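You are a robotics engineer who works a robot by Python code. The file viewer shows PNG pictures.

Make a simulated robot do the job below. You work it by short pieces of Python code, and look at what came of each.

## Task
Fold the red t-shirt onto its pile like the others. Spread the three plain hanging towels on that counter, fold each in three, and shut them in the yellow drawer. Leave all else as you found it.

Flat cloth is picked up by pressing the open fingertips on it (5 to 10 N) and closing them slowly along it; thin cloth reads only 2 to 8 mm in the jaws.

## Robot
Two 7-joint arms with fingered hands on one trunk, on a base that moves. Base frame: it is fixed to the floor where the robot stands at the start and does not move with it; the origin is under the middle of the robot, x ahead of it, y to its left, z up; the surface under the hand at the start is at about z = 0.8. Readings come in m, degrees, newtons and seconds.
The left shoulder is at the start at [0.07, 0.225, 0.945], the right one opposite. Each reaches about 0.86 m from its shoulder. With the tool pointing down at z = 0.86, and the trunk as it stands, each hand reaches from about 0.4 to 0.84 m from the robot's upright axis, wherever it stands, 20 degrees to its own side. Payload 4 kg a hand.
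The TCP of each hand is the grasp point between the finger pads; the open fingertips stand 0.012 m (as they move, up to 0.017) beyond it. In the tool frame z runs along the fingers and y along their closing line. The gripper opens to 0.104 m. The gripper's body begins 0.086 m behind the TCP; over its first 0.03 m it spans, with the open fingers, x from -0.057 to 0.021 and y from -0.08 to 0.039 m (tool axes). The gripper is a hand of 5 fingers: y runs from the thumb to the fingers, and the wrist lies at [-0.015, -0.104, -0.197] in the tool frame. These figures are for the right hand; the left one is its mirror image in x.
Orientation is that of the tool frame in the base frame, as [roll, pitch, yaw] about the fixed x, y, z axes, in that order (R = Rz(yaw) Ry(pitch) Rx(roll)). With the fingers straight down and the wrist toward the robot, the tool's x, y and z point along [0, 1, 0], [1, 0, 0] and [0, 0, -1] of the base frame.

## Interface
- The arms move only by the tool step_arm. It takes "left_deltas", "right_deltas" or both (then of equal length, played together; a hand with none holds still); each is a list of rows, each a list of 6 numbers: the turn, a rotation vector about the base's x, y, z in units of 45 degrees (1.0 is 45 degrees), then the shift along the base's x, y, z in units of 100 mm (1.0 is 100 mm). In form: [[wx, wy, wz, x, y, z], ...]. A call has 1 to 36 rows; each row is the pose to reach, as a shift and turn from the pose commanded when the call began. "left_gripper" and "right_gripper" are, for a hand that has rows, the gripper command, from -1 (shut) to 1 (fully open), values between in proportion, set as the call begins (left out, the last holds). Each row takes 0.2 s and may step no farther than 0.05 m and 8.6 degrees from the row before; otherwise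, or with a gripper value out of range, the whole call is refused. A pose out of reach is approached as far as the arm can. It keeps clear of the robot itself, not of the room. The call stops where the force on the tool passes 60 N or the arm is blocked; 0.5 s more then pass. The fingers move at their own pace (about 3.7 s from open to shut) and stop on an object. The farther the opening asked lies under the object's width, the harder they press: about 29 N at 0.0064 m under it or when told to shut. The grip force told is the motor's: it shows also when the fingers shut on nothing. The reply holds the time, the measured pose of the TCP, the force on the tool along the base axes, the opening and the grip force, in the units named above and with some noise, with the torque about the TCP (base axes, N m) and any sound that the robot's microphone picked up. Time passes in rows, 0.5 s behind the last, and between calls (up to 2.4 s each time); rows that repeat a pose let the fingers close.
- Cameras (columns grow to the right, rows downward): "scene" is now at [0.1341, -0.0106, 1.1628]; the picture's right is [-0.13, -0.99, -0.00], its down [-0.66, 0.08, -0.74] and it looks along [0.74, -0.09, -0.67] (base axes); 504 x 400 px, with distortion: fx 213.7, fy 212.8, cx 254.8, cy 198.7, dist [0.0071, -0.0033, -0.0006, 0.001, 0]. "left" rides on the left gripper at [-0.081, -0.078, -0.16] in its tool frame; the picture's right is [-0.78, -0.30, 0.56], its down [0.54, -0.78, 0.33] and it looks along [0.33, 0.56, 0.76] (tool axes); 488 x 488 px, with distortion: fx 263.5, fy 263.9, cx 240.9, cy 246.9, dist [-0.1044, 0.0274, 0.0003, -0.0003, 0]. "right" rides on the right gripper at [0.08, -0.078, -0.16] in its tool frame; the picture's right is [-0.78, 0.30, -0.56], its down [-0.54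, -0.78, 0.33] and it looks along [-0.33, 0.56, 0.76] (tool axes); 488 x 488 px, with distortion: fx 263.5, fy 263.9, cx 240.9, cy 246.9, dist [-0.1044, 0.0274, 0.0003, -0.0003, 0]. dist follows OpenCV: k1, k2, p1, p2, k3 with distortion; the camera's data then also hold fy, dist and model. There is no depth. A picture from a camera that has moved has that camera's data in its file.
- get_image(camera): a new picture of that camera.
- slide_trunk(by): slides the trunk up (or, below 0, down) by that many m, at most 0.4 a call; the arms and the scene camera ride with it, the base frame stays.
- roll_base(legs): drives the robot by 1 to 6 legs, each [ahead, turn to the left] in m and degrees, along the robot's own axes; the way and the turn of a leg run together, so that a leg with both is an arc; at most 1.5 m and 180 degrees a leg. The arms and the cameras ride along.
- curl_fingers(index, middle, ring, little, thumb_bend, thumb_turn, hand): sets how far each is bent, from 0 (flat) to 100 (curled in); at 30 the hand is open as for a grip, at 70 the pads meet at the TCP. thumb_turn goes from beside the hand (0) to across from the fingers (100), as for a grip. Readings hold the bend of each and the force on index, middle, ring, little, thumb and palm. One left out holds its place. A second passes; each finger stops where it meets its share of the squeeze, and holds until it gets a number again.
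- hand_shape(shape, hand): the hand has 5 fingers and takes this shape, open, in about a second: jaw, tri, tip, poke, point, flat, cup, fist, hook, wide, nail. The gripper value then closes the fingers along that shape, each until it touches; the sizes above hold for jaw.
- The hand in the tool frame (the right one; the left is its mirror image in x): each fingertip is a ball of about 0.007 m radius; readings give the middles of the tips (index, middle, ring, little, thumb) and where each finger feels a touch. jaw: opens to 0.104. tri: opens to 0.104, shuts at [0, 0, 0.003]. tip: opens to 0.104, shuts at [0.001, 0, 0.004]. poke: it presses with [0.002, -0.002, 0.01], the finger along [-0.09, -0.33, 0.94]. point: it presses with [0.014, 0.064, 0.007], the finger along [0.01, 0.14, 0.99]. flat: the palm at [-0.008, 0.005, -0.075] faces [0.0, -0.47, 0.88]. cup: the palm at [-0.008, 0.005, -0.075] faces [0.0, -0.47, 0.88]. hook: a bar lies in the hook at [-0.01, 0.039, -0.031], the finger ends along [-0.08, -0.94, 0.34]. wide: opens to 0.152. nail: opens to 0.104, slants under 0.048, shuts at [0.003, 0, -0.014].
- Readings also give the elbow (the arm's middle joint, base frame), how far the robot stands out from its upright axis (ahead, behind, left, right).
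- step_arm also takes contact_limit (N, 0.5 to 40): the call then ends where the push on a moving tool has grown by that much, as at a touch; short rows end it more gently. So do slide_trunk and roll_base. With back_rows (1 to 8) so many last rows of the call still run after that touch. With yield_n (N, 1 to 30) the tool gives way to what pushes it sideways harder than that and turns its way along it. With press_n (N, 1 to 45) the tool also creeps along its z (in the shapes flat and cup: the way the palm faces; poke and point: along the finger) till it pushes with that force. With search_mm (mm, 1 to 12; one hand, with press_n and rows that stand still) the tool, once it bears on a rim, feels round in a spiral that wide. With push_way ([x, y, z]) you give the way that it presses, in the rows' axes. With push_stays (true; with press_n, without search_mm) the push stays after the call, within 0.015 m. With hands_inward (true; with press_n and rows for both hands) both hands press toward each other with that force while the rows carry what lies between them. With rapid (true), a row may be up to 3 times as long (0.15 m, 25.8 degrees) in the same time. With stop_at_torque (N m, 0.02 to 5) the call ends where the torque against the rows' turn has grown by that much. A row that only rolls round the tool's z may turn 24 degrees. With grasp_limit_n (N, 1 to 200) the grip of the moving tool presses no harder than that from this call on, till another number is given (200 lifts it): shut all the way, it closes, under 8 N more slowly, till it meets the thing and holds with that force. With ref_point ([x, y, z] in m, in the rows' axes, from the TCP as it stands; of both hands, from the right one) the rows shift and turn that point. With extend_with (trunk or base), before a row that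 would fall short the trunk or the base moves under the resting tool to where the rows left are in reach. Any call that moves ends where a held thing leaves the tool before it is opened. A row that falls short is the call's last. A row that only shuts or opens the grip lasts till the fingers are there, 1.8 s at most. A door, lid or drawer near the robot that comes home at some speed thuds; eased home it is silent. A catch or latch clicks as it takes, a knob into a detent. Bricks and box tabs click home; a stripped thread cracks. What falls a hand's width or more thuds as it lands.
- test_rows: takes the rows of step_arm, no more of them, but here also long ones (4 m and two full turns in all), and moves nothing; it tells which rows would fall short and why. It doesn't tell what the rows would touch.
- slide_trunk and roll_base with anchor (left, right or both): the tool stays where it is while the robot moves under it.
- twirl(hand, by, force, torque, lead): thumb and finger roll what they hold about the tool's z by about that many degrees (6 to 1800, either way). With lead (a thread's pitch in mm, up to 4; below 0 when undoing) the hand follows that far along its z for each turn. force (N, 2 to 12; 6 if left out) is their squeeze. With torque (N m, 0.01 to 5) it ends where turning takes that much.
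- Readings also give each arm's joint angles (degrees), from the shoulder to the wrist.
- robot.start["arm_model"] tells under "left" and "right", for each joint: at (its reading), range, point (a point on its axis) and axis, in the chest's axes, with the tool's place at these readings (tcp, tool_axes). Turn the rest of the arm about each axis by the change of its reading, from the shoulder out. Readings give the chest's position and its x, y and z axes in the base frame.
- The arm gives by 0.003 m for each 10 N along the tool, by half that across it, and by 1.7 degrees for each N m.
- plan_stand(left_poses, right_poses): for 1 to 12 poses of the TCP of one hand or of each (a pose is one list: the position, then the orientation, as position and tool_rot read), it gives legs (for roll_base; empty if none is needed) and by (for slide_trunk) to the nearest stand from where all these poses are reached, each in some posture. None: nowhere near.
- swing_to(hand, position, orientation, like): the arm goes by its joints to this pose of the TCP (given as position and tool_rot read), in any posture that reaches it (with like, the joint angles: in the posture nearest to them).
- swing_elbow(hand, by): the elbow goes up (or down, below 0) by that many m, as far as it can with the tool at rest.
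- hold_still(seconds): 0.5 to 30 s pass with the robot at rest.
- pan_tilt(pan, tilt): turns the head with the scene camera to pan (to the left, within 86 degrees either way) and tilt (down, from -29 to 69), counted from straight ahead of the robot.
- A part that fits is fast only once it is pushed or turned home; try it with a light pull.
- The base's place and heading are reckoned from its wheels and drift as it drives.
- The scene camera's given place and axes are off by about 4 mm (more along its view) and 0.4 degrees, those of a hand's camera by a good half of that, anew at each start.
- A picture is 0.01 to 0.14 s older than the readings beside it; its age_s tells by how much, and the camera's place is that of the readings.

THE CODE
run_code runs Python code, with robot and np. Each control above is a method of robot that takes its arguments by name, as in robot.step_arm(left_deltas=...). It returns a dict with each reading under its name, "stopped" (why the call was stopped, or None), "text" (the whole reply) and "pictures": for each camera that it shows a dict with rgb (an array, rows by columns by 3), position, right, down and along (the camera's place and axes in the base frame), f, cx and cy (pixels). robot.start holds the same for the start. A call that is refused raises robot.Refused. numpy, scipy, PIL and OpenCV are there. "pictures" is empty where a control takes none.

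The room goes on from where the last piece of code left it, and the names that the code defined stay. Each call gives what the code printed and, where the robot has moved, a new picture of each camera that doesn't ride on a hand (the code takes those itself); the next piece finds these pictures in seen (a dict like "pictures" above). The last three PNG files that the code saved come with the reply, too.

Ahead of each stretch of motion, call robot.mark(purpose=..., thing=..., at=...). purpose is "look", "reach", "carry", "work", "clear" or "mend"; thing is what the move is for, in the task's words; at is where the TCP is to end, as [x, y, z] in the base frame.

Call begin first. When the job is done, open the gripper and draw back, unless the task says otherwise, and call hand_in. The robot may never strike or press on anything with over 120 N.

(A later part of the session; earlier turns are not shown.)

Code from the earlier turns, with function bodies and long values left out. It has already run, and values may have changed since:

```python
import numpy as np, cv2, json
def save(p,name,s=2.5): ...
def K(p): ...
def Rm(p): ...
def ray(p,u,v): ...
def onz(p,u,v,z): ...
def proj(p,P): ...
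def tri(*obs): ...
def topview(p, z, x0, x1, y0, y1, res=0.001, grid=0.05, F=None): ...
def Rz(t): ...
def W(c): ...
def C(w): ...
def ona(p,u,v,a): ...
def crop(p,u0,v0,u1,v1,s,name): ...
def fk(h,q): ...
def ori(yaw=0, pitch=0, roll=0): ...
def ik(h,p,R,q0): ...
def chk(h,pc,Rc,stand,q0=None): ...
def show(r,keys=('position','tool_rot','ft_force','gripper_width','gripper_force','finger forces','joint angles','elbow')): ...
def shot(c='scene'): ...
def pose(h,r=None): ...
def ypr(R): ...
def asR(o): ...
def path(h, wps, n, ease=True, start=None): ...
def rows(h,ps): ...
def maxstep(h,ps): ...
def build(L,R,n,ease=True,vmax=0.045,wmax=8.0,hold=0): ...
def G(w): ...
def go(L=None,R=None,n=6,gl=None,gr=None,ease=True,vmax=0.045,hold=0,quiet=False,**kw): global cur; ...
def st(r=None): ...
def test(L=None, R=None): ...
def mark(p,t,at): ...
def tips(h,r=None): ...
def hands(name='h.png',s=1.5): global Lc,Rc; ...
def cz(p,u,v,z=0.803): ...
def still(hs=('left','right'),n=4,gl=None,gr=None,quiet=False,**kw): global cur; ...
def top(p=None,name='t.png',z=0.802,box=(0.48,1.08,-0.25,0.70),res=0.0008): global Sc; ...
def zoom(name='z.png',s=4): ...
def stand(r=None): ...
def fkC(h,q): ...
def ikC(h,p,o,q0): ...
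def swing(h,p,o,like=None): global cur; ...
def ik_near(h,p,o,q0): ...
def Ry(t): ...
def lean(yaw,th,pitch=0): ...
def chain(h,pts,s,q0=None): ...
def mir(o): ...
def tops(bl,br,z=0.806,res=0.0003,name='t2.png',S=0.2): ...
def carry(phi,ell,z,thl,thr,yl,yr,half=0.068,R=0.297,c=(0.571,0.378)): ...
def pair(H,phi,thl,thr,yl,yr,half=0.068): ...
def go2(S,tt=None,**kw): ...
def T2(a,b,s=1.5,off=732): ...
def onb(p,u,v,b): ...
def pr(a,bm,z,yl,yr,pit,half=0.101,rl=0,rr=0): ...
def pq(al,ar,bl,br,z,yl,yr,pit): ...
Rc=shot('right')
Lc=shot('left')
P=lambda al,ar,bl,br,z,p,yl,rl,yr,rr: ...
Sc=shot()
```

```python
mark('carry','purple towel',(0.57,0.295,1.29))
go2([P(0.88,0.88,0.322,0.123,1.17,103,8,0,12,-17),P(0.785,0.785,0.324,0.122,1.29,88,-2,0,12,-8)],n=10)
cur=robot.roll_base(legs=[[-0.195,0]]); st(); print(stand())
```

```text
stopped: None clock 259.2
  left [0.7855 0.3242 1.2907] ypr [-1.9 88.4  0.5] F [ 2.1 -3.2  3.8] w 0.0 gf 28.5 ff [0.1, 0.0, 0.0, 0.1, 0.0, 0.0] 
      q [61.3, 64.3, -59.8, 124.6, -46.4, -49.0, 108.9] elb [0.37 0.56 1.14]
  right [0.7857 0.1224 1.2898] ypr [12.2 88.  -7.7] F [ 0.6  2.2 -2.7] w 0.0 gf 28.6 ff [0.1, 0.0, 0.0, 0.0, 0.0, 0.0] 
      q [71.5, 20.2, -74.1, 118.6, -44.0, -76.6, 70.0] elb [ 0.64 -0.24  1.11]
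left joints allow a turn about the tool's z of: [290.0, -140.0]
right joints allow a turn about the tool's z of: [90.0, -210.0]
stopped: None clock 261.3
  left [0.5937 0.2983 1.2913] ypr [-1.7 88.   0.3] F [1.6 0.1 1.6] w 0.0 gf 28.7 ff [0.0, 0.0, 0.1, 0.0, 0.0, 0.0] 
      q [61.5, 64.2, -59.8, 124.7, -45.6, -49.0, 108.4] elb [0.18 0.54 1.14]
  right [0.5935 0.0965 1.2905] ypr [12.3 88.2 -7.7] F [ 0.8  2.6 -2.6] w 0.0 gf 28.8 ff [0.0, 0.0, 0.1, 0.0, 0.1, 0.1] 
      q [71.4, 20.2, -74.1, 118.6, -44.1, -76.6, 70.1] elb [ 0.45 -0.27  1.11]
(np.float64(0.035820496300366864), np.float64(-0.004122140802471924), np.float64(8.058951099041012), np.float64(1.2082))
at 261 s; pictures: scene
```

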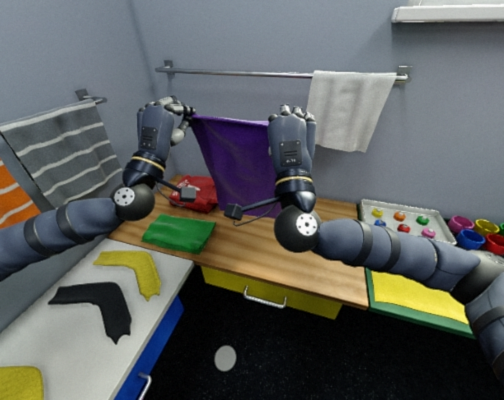

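```python
hands(); Sc=shot(); save(Sc['rgb'],'s.png',2)
s=stand()
S=[pr(0.51,0.17,1.25,-12,16,82),pr(0.505,0.162,1.17,-17,19,75),pr(0.565,0.16,1.07,-20,20,68)]
chain('left',[x[0] for x in S],s); chain('right',[x[1] for x in S],s)
test(L=[x[0] for x in S],R=[x[1] for x in S])
```

```text
l [0.51  0.271 1.25 ] err 0.0 marg 4 q [ 25.  72. -27. 140. -44. -38. 109.] elb [0.09 0.55 1.12] wr [0.31 0.33 1.17]
  l [0.505 0.263 1.17 ] err 0.0 marg 6 q [  0.  59.  -8. 138. -44. -20.  99.] elb [0.05 0.51 1.04] wr [0.3  0.34 1.12]
  l [0.565 0.261 1.07 ] err 0.0 marg 23 q [  4.  43. -13. 121.  -5.  -4.  50.] elb [0.08 0.46 0.97] wr [0.36 0.35 1.05]
  r [0.51  0.069 1.25 ] err 0.0 marg 8 q [ 45.  13. -61. 136. -51. -75.  53.] elb [ 0.38 -0.24  0.98] wr [ 0.31 -0.    1.17]
  r [0.505 0.061 1.17 ] err 0.0 marg 7 q [ 27.  15. -57. 137. -54. -63.  53.] elb [ 0.3  -0.27  0.92] wr [ 0.3  -0.02  1.12]
  r [0.565 0.059 1.07 ] err 0.0 marg 19 q [ 22.  21. -53. 125. -55. -52.  67.] elb [ 0.28 -0.3   0.92] wr [ 0.36 -0.03  1.05]
every row is in reach
left fingertips at the last pose, as now bent (base frame): [[0.625, 0.007, 1.073], [0.636, 0.023, 1.071], [0.642, 0.036, 1.069], [0.645, 0.055, 1.075], [0.624, 0.016, 1.061]]
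right fingertips at the last pose, as now bent (base frame): [[0.549, -0.162, 1.071], [0.549, -0.179, 1.069], [0.543, -0.197, 1.069], [0.531, -0.211, 1.076], [0.544, -0.17, 1.062]]
at 266 s; pictures: scene, h.png, s.png
```

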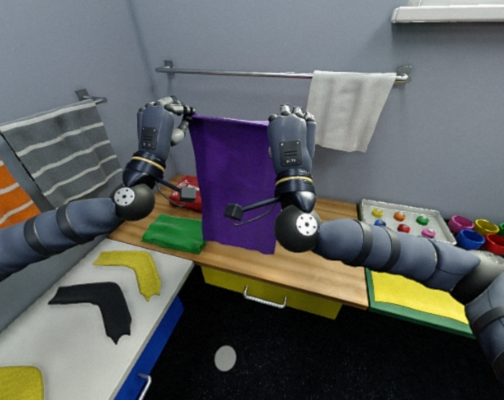

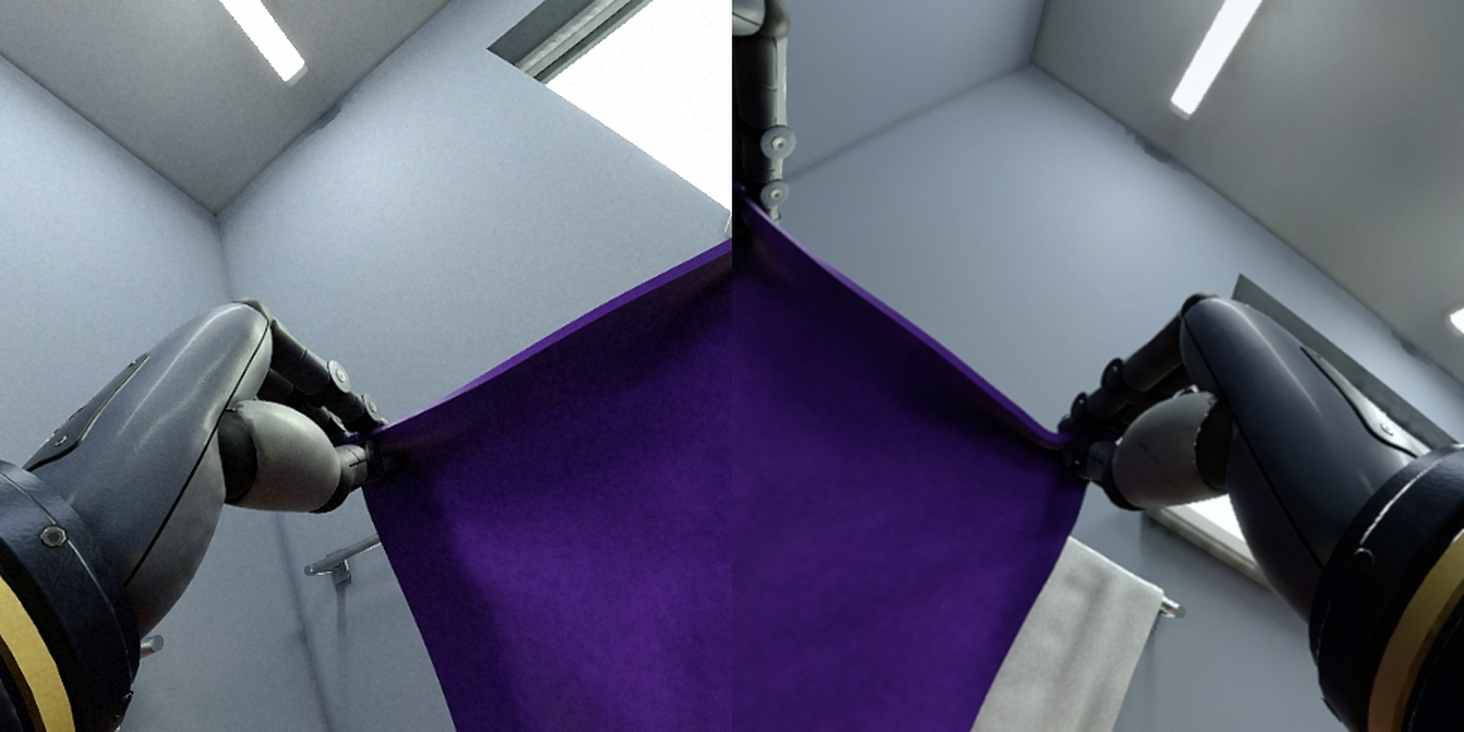

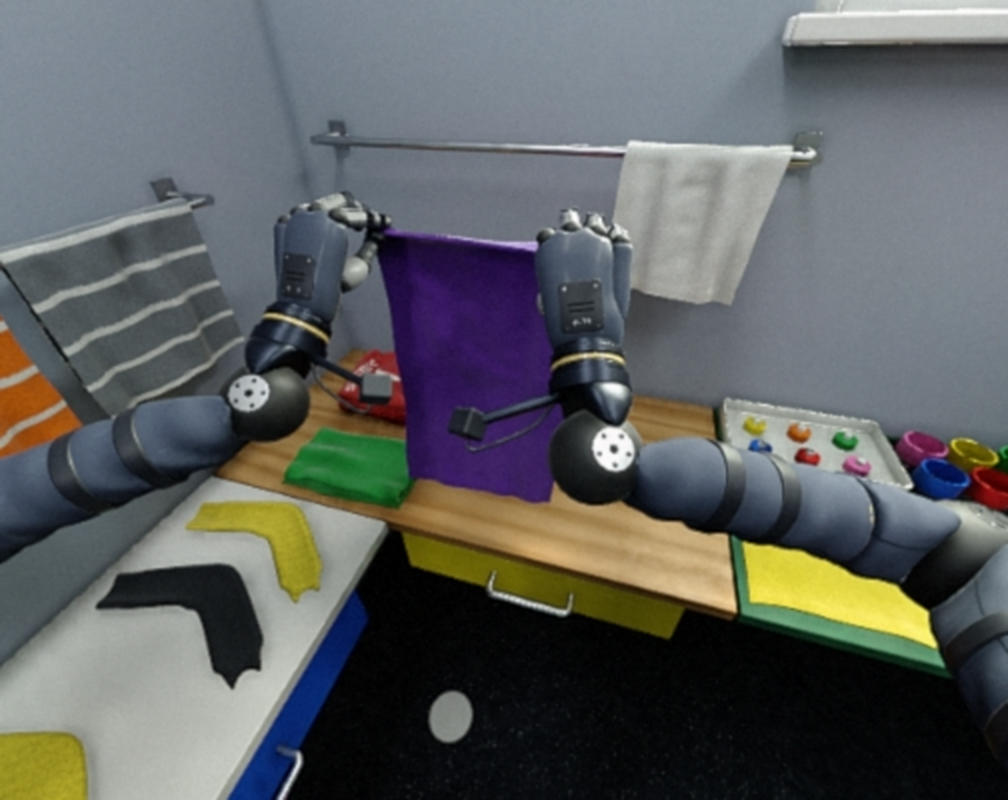

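```python
mark('carry','purple towel',(0.958,0.29,0.828))
go2([pr(0.53,0.178,1.275,-8,14,85,rr=-4),pr(0.503,0.166,1.235,-14,17,79),pr(0.508,0.162,1.165,-18,19,73),pr(0.545,0.16,1.125,-20,20,68)],n=12,quiet=True)
cur=robot.slide_trunk(by=-0.055); st(); print(stand())
```

```text
stopped: None clock 271.0
  left [0.5462 0.2606 1.0702] ypr [-20.   68.1   0.3] F [ 3.1 -1.9  2.1] w 0.0 gf 29.0 ff [0.1, 0.1, 0.0, 0.1, 0.1, 0.1] 
      q [48.1, 75.4, -66.5, 128.8, -61.4, -32.9, 130.8] elb [0.11 0.55 1.09]
  right [0.5461 0.0592 1.0701] ypr [19.8 68.1  0.1] F [ 0.4  2.6 -1.9] w 0.0 gf 29.3 ff [0.0, 0.0, 0.0, 0.0, 0.0, 0.0] 
      q [55.0, 29.9, -80.5, 132.1, -42.3, -81.6, 78.9] elb [ 0.4  -0.33  0.99]
(np.float64(0.03704164128035043), np.float64(-0.003925151112739355), np.float64(8.053420645231547), np.float64(1.1535))
at 271 s; pictures: scene
```

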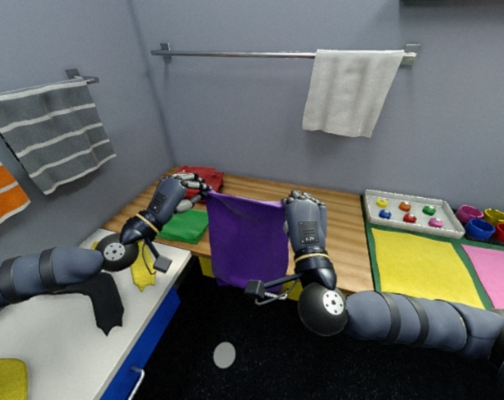

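```python
cur=robot.roll_base(legs=[[0.195,0]]); st(); print(stand())
hands(); top(name='top.png',box=(0.45,1.05,-0.05,0.55),res=0.0007)
```

```text
stopped: None clock 273.4
  left [0.7401 0.2857 1.0684] ypr [-20.1  68.    0.2] F [ 0.6 -1.9  2. ] w 0.0 gf 28.8 ff [0.0, 0.0, 0.1, 0.1, 0.0, 0.0] 
      q [48.0, 75.4, -66.6, 128.7, -61.6, -32.9, 130.9] elb [0.3  0.58 1.09]
  right [0.7396 0.084  1.0685] ypr [19.6 68.   0.1] F [ 1.5  2.3 -2.9] w 0.0 gf 28.7 ff [0.0, 0.0, 0.1, 0.1, 0.0, 0.0] 
      q [55.0, 30.0, -80.5, 132.0, -42.4, -81.6, 78.9] elb [ 0.59 -0.3   0.99]
(np.float64(0.23031093920705661), np.float64(0.022117668990277124), np.float64(7.928298440829319), np.float64(1.1535))
at 274 s; pictures: scene, h.png, top.png
```

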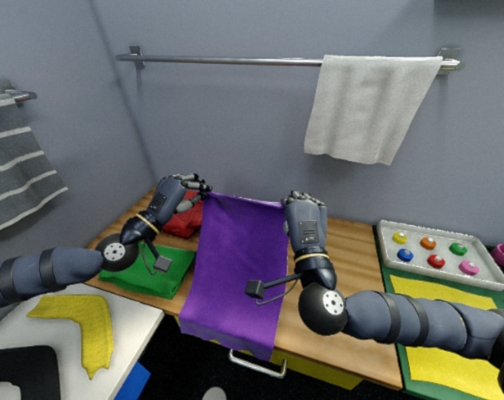

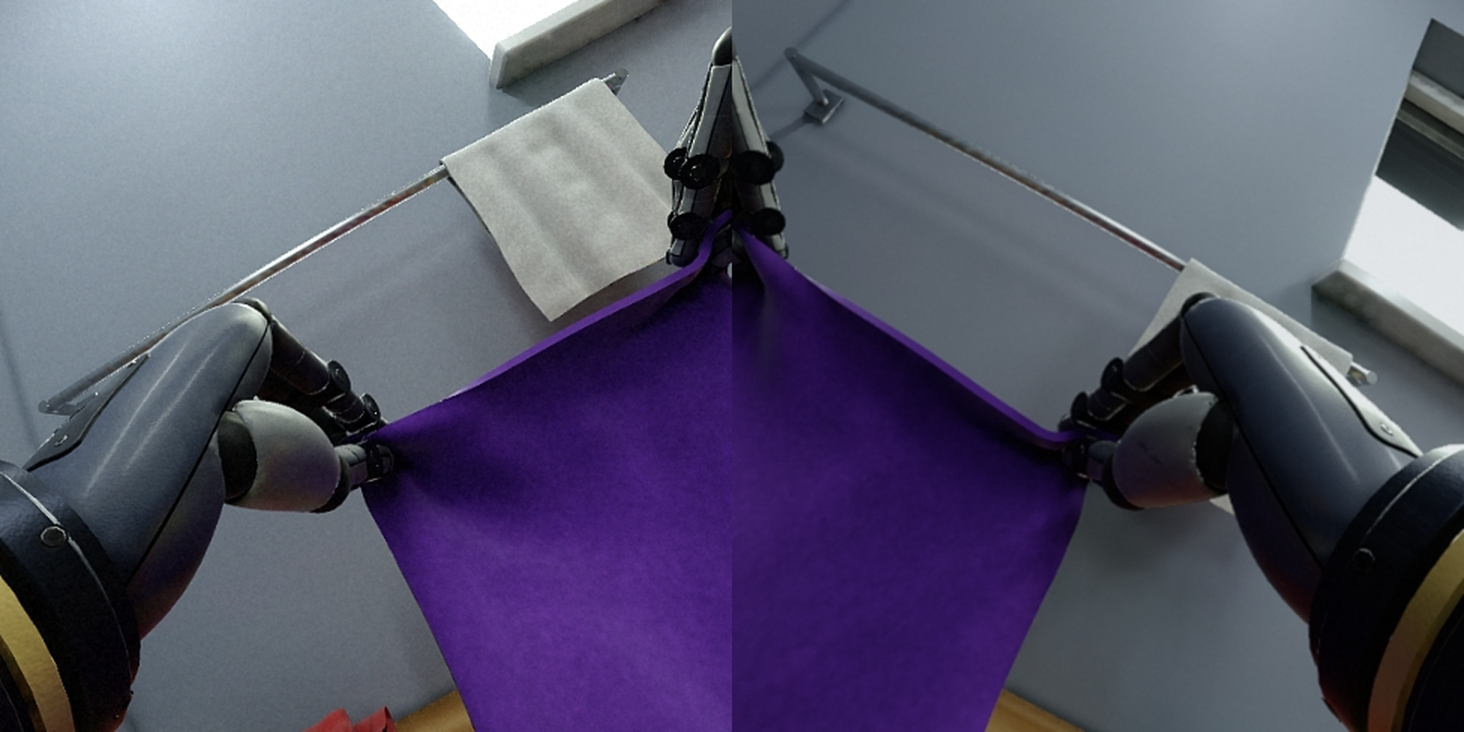

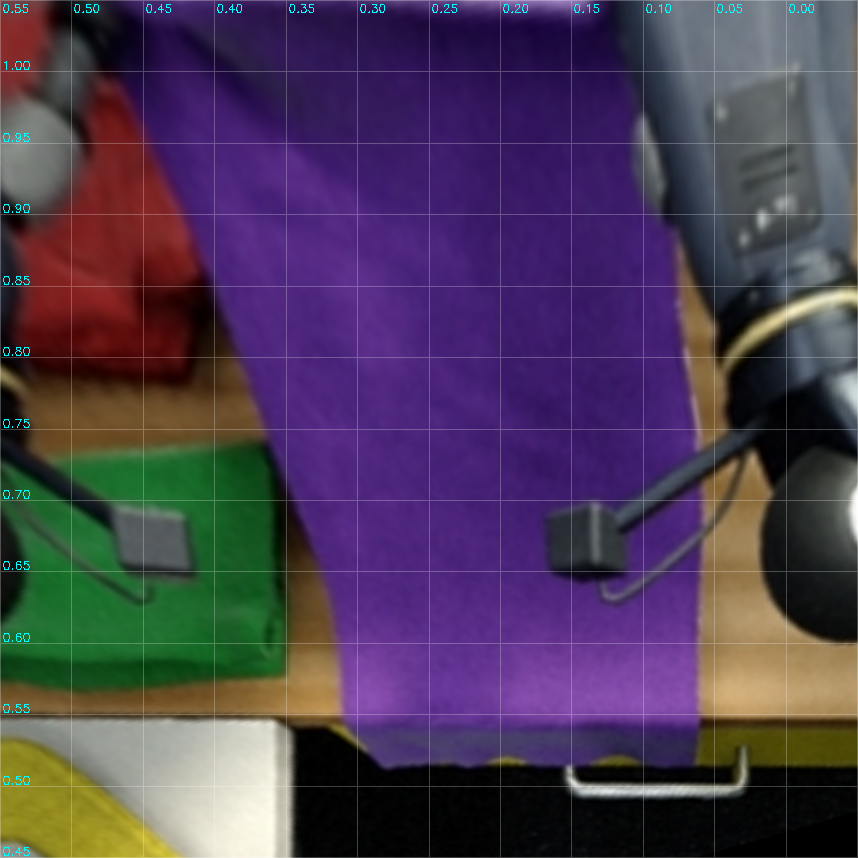

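```python
S=[pr(0.87,0.187,0.95,-14,15,45,0.102),pr(0.93,0.187,0.87,-9,12,28,0.103),pr(0.96,0.187,0.828,-7,11,15,0.103)]
go2(S,tt=[0.52,0.82,1],n=14)
hands(); top(name='top.png',box=(0.45,1.08,-0.05,0.55),res=0.0007)
```

```text
stopped: None clock 277.6
  left [0.9587 0.2896 0.8287] ypr [-7.1 15.2  0.2] F [-0.2 -3.4  2. ] w 0.0 gf 28.9 ff [0.0, 0.0, 0.1, 0.0, 0.0, 0.0] 
      q [91.8, 23.1, -129.5, 61.7, 48.3, -14.4, 73.5] elb [0.56 0.41 1.15]
  right [0.9587 0.0838 0.8287] ypr [11.  15.1  0. ] F [ 0.3  2.9 -1.3] w 0.0 gf 29.0 ff [0.0, 0.0, 0.1, 0.1, 0.0, 0.0] 
      q [64.2, 13.8, -75.1, 65.6, 19.6, -54.6, 62.1] elb [ 0.63 -0.21  1.02]
left joints allow a turn about the tool's z of: [10.0, -90.0]
right joints allow a turn about the tool's z of: [70.0, -40.0]
at 278 s; pictures: scene, h.png, top.png
```

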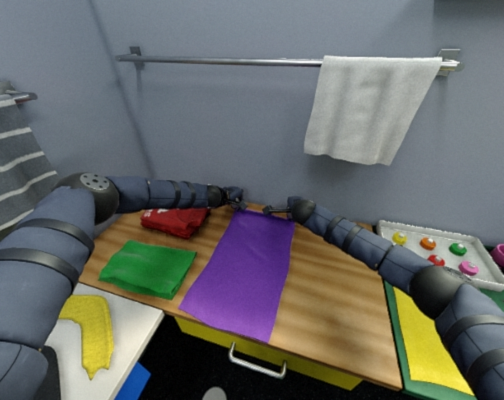

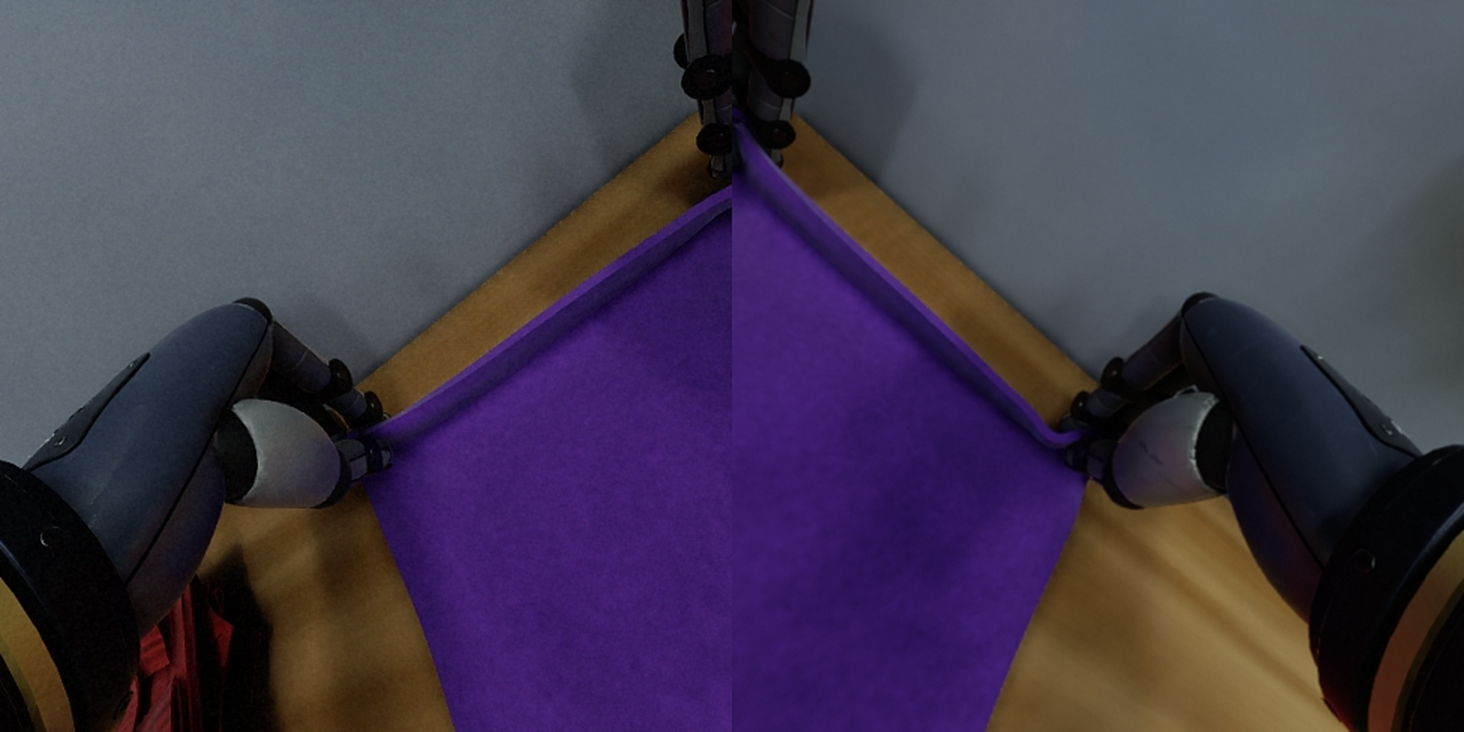

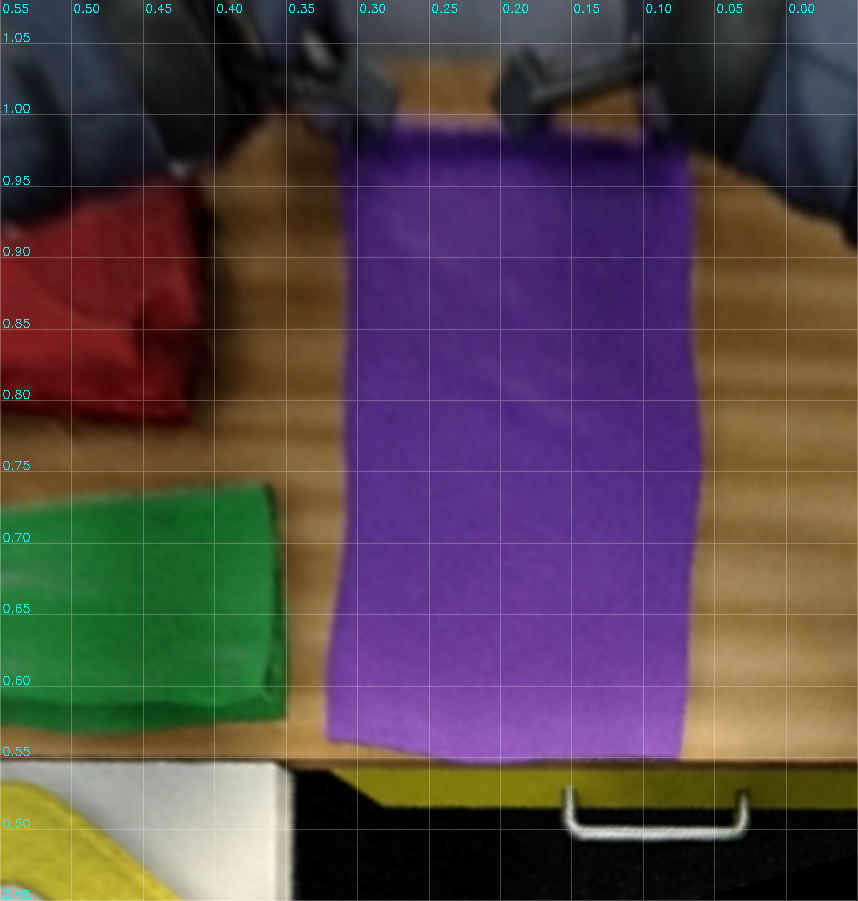

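```python
mark('clear','purple towel',(0.968,0.29,0.85))
go2([pr(0.968,0.187,0.836,-7,11,14,0.103),pr(0.970,0.187,0.852,-7,11,8,0.103)],n=5,gl=0.055,gr=0.055)
cur=robot.hold_still(seconds=1)
hands(); top(name='top.png',box=(0.45,1.08,-0.05,0.55),res=0.0007)
```

```text
stopped: None clock 279.2
  left [0.9696 0.2901 0.8518] ypr [-6.9  8.  -0.3] F [0.3 0.  3.3] w 0.0548 gf 0.1 ff [0.0, 0.1, 0.1, 0.0, 0.0, 0.0] 
      q [94.8, 18.5, -131.4, 53.0, 98.4, -19.2, 28.4] elb [0.57 0.39 1.17]
  right [0.9694 0.084  0.852 ] ypr [10.9  7.8 -0.2] F [-0.   0.5 -2.1] w 0.0551 gf 0.0 ff [0.1, 0.0, 0.0, 0.0, 0.0, 0.1] 
      q [70.0, 10.6, -74.4, 58.0, 33.3, -57.7, 52.1] elb [ 0.64 -0.19  1.05]
left joints allow a turn about the tool's z of: [0.0, 0.0]
right joints allow a turn about the tool's z of: [50.0, -60.0]
at 280 s; pictures: scene, h.png, top.png
```

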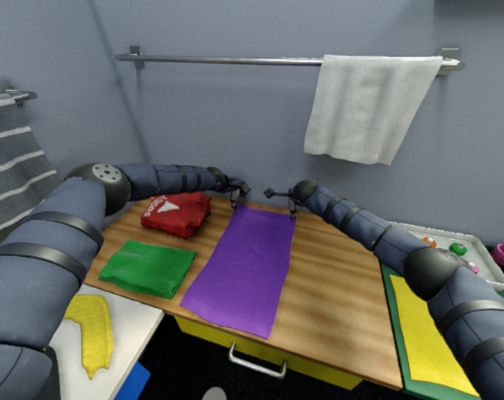

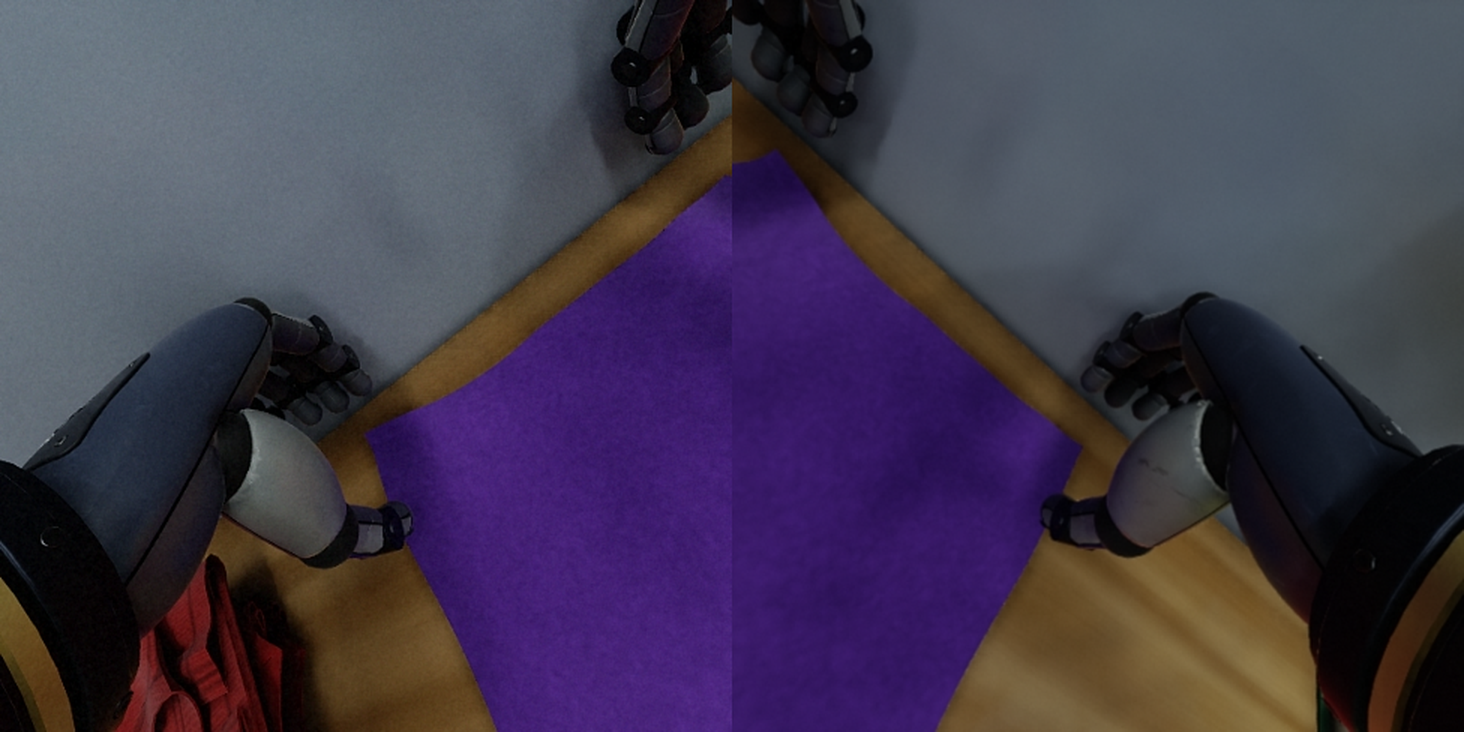

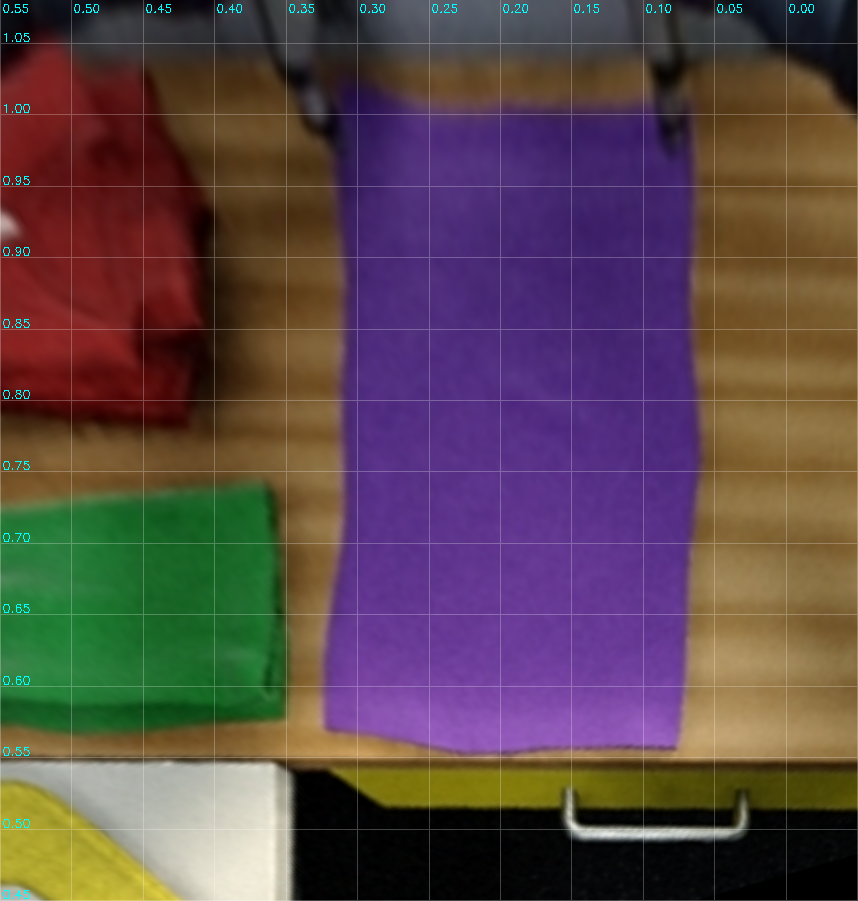

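```python
print(T2((367,433),(778,151)), cz(Lc,367/1.5,433/1.5,0.807), cz(Rc,(1082-732)/1.5,446/1.5,0.807), cz(Lc,470/1.5,382/1.5,0.807), cz(Lc,600/1.5,280/1.5,0.807))
print('wall',cz(Lc,500/1.5,298/1.5,0.8025),cz(Rc,(1000-732)/1.5,318/1.5,0.8025))
print(tips('left').round(3)); print(cur['left_joint angles'])
print([ (j['range']) for j in robot.start['arm_model']['left']['joints']] if 'joints' in robot.start['arm_model']['left'] else robot.start['arm_model']['left'])
test(L=[((0.985,0.29,0.83),ori(-6,0)),((0.985,0.29,0.8128),ori(-6,0))],R=[((0.98,0.085,0.83),ori(10,0)),((0.98,0.085,0.8128),ori(10,0))])
```

```text
(array([1.004, 0.304, 0.817]), [0.0017, 0.0017]) [1.0097 0.3081 0.807 ] [1.    0.067 0.807] [0.9933 0.236  0.807 ] [0.9942 0.1469 0.807 ]
wall [1.033  0.19   0.8025] [1.0385 0.158  0.8025]
[[1.004 0.28  0.854]
 [1.007 0.297 0.853]
 [1.008 0.313 0.856]
 [1.01  0.329 0.868]
 [0.936 0.294 0.844]]
[94.8, 18.5, -131.3, 52.9, 98.4, -19.2, 28.3]
{'at': [105.7, 32.07, -83.09, 127.05, 72.87, -97.04, 92.8], 'range': [[-66.0, 170.0], [-23.0, 147.0], [-147.0, 147.0], [2.0, 144.0], [-164.0, 164.0], [-115.0, 115.0], [-172.0, 172.0]], 'point': [[0.0699, 0.1551, 0.0001], [0.0699, 0.2251, 0.0001], [0.1506, 0.2777, 0.0228], [0.3485, 0.3835, 0.0809], [0.3561, 0.2835, 0.0945], [0.3324, 0.0745, 0.1089], [0.3655, 0.0746, 0.0649]], 'axis': [[0.0, -1.0, 0.0001], [-0.2708, 0.0001, 0.9626], [-0.8157, -0.531, -0.2294], [0.3304, -0.102, -0.9383], [0.1125, 0.9913, -0.0682], [-0.7982, 0.0493, -0.6003], [-0.6011, -0.0005, 0.7992]], 'slides': [False, False, False, False, False, False, False], 'tcp': [0.4367, 0.0597, -0.0885], 'tool_axes': [[0.0001, 1.0, 0.0007], [1.0, -0.0001, -0.0009], [-0.0009, 0.0007, -1.0]]}
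every row is in reach
left fingertips at the last pose, as now bent (base frame): [[1.047, -0.145, 0.81], [1.055, -0.13, 0.809], [1.063, -0.116, 0.813], [1.073, -0.103, 0.825], [0.988, -0.105, 0.81]]
right fingertips at the last pose, as now bent (base frame): [[0.97, -0.31, 0.809], [0.966, -0.327, 0.809], [0.962, -0.343, 0.813], [0.961, -0.358, 0.825], [0.9, -0.3, 0.81]]
at 280 s; pictures: scene
```

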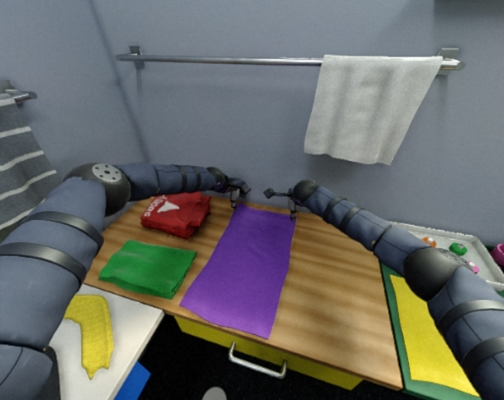

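```python
mark('reach','purple towel',(0.979,0.287,0.813))
go2([pq(0.974,0.973,0.288,0.086,0.838,-6,10,3),pq(0.979,0.977,0.288,0.086,0.8135,-6,10,1)],n=5,gl=0.032,gr=0.032)
still(n=7,gl=0,gr=0,press_n=6)
hands()
```

```text
stopped: None clock 281.7
  left [0.9785 0.2876 0.8149] ypr [-6.1  0.9 -0.1] F [1.7 0.1 3.3] w 0.0304 gf 0.0 ff [0.0, 0.1, 0.1, 0.0, 0.0, 0.0] 
      q [82.8, 11.5, -115.2, 31.3, 105.3, -32.6, 6.7] elb [0.58 0.35 1.11]
  right [0.977  0.0858 0.8149] ypr [10.1  1.4  0.1] F [0.8 2.4 0.8] w 0.0297 gf 0.0 ff [0.0, 0.1, 0.0, 0.1, 0.0, 0.1] 
      q [69.6, 3.3, -72.9, 41.0, 39.8, -53.8, 43.1] elb [ 0.64 -0.15  1.05]
left joints allow a turn about the tool's z of: [0.0, -50.0]
right joints allow a turn about the tool's z of: [30.0, -40.0]
stopped: None clock 285.5
  left [0.9781 0.2873 0.8151] ypr [-6.1  1.  -0. ] F [ 2.9 -3.8  6.4] w 0.0 gf 29.4 ff [0.0, 0.1, 0.0, 0.1, 0.0, 0.0] 
      q [82.7, 11.4, -115.0, 31.0, 105.2, -32.6, 6.6] elb [0.58 0.35 1.11]
  right [0.9772 0.0863 0.814 ] ypr [10.2  1.5  0.1] F [-0.5 -0.1  5.9] w 0.0 gf 28.6 ff [0.0, 0.0, 0.0, 0.0, 0.0, 0.1] 
      q [69.5, 2.9, -72.8, 40.2, 39.7, -53.4, 42.8] elb [ 0.64 -0.15  1.05]
left joints allow a turn about the tool's z of: [0.0, -50.0]
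right joints allow a turn about the tool's z of: [30.0, -40.0]
at 286 s; pictures: scene, h.png
```

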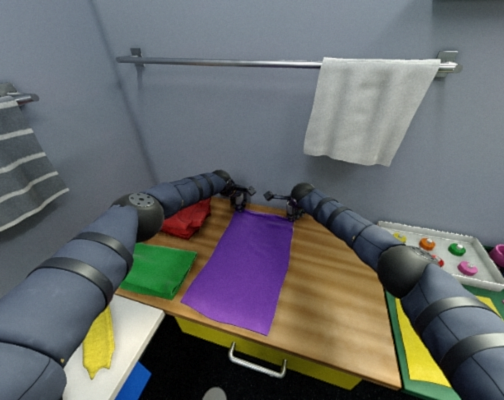

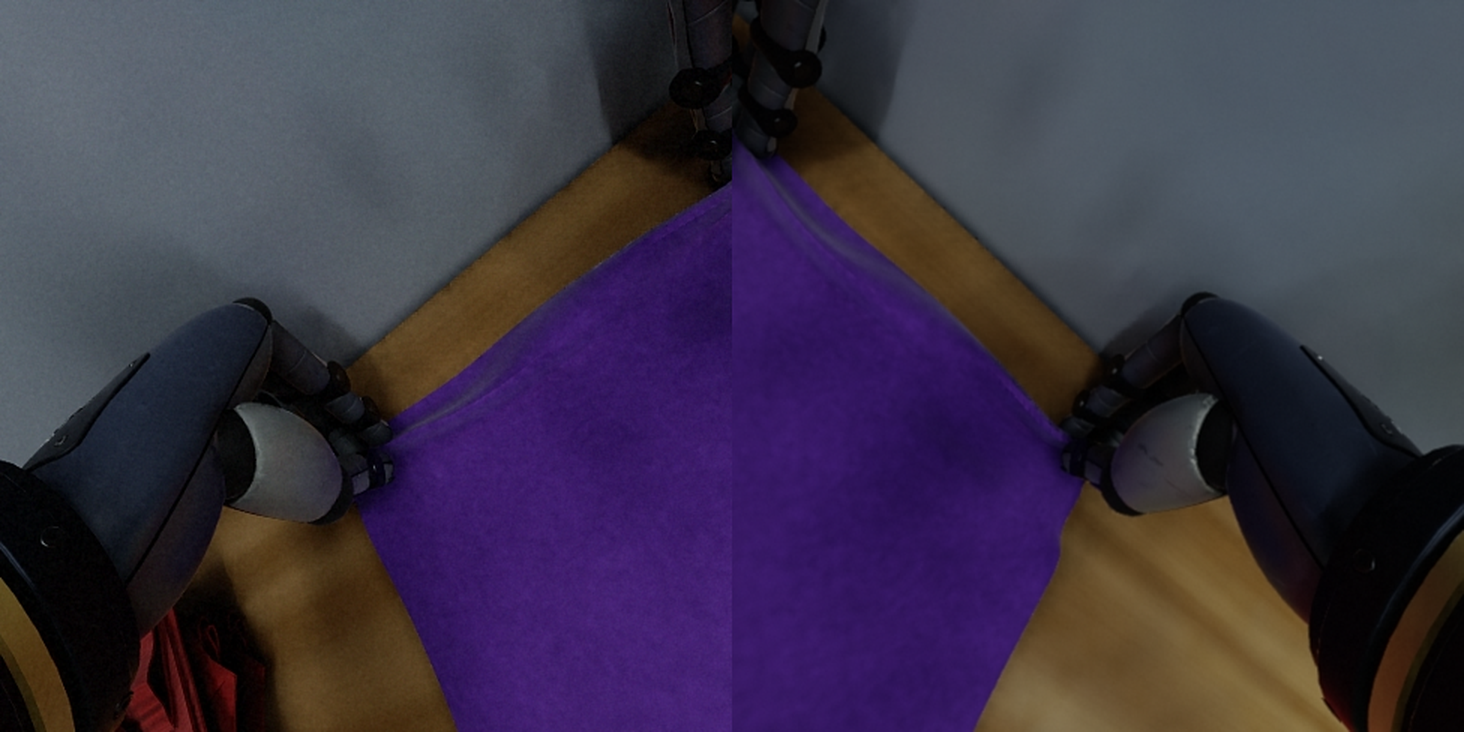

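```python
mark('work','purple towel',(0.76,0.288,0.836))
go2([pq(0.972,0.971,0.288,0.086,0.835,-6,10,2),pq(0.945,0.945,0.288,0.086,0.868,-7,10,8),pq(0.88,0.88,0.289,0.086,0.905,-9,11,25)],tt=[0.22,0.55,1],n=9,quiet=True)
cur=robot.slide_trunk(by=0.095,anchor='both'); st(); print(stand())
hands(); top(name='top.png',box=(0.45,1.08,-0.05,0.55),res=0.0007)
```

```text
stopped: None clock 289.8
  left [0.881  0.2894 0.9029] ypr [-8.8 24.9  0.2] F [ 0.9 -2.2  1.6] w 0.0 gf 28.9 ff [0.0, 0.1, 0.0, 0.0, 0.0, 0.1] 
      q [72.9, 42.7, -102.3, 86.4, 2.4, -28.0, 89.2] elb [0.48 0.5  1.17]
  right [0.8803 0.086  0.8992] ypr [10.8 24.6  0.1] F [ 1.3  1.8 -2. ] w 0.0 gf 28.8 ff [0.1, 0.1, 0.0, 0.0, 0.0, 0.0] 
      q [56.3, 20.7, -81.5, 86.9, -2.1, -63.1, 81.5] elb [ 0.6  -0.25  1.08]
(np.float64(0.22899788069314753), np.float64(0.021881285109585456), np.float64(7.928298440829319), np.float64(1.2486))
at 290 s; pictures: scene, h.png, top.png
```

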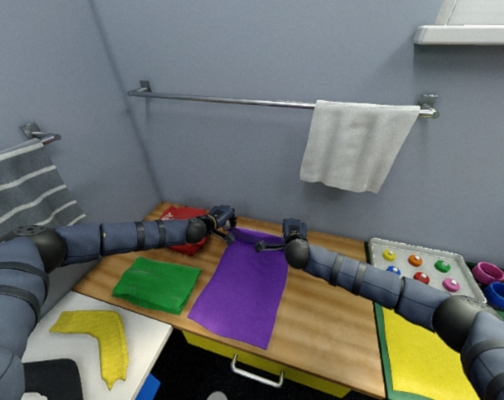

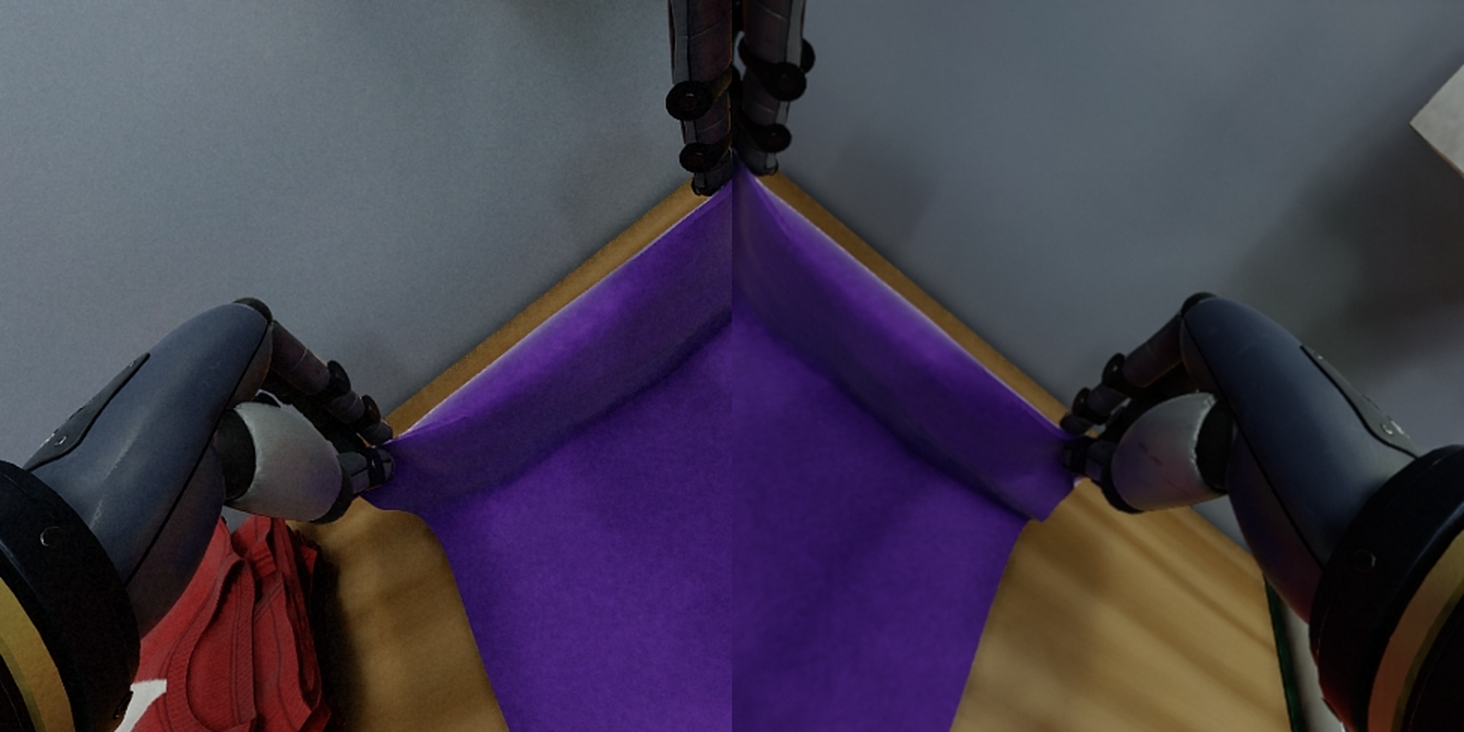

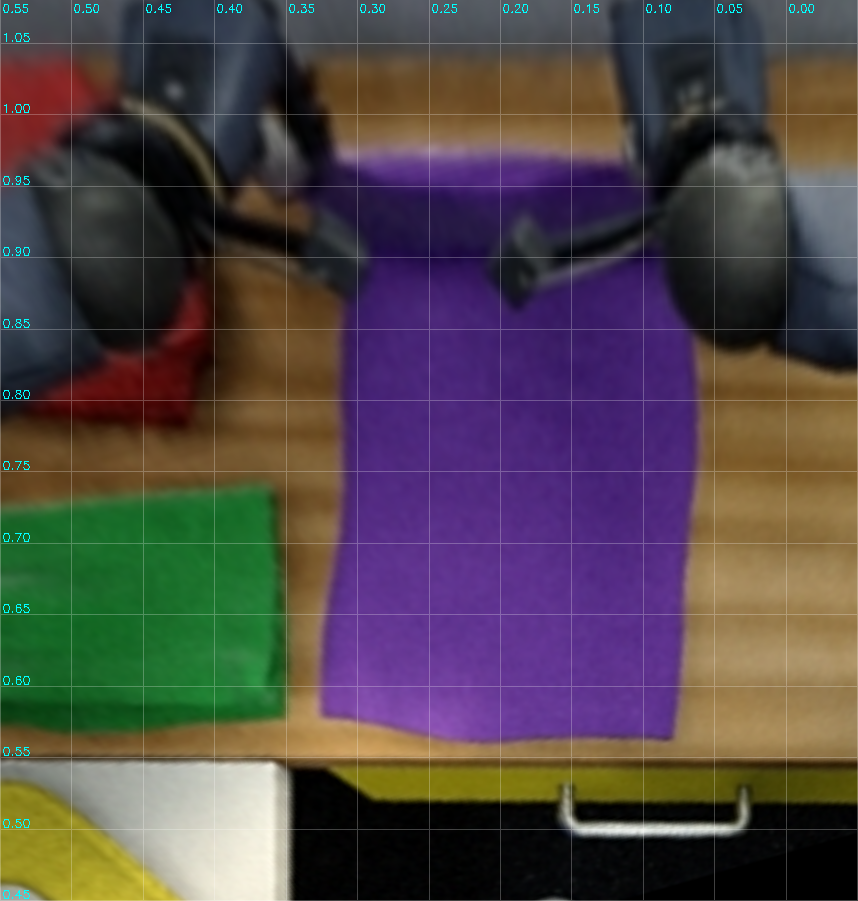

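```python
go2([pq(0.818,0.814,0.290,0.088,0.876,-11,12,43),pq(0.78,0.775,0.290,0.088,0.846,-12,13,52),pq(0.762,0.757,0.290,0.088,0.836,-12,13,54)],tt=[0.45,0.82,1],n=9)
hands(); top(name='top.png',box=(0.5,1.0,-0.05,0.45),res=0.0006)
```

```text
stopped: None clock 292.1
  left [0.7621 0.2894 0.836 ] ypr [-12.2  53.7  -0.1] F [ 0.9 -1.5  0.6] w 0.0 gf 29.1 ff [0.0, 0.1, 0.1, 0.0, 0.0, 0.0] 
      q [28.2, 49.0, -76.2, 89.4, -88.6, -42.7, 144.0] elb [0.35 0.5  1.05]
  right [0.7566 0.0872 0.8362] ypr [13.1 54.1  0.1] F [-0.   1.8 -2.4] w 0.0 gf 29.2 ff [0.0, 0.1, 0.0, 0.0, 0.0, 0.1] 
      q [35.8, 20.4, -94.6, 88.2, -59.5, -76.7, 111.6] elb [ 0.52 -0.26  0.99]
left joints allow a turn about the tool's z of: [120.0, -210.0]
right joints allow a turn about the tool's z of: [100.0, -130.0]
at 292 s; pictures: scene, h.png, top.png
```

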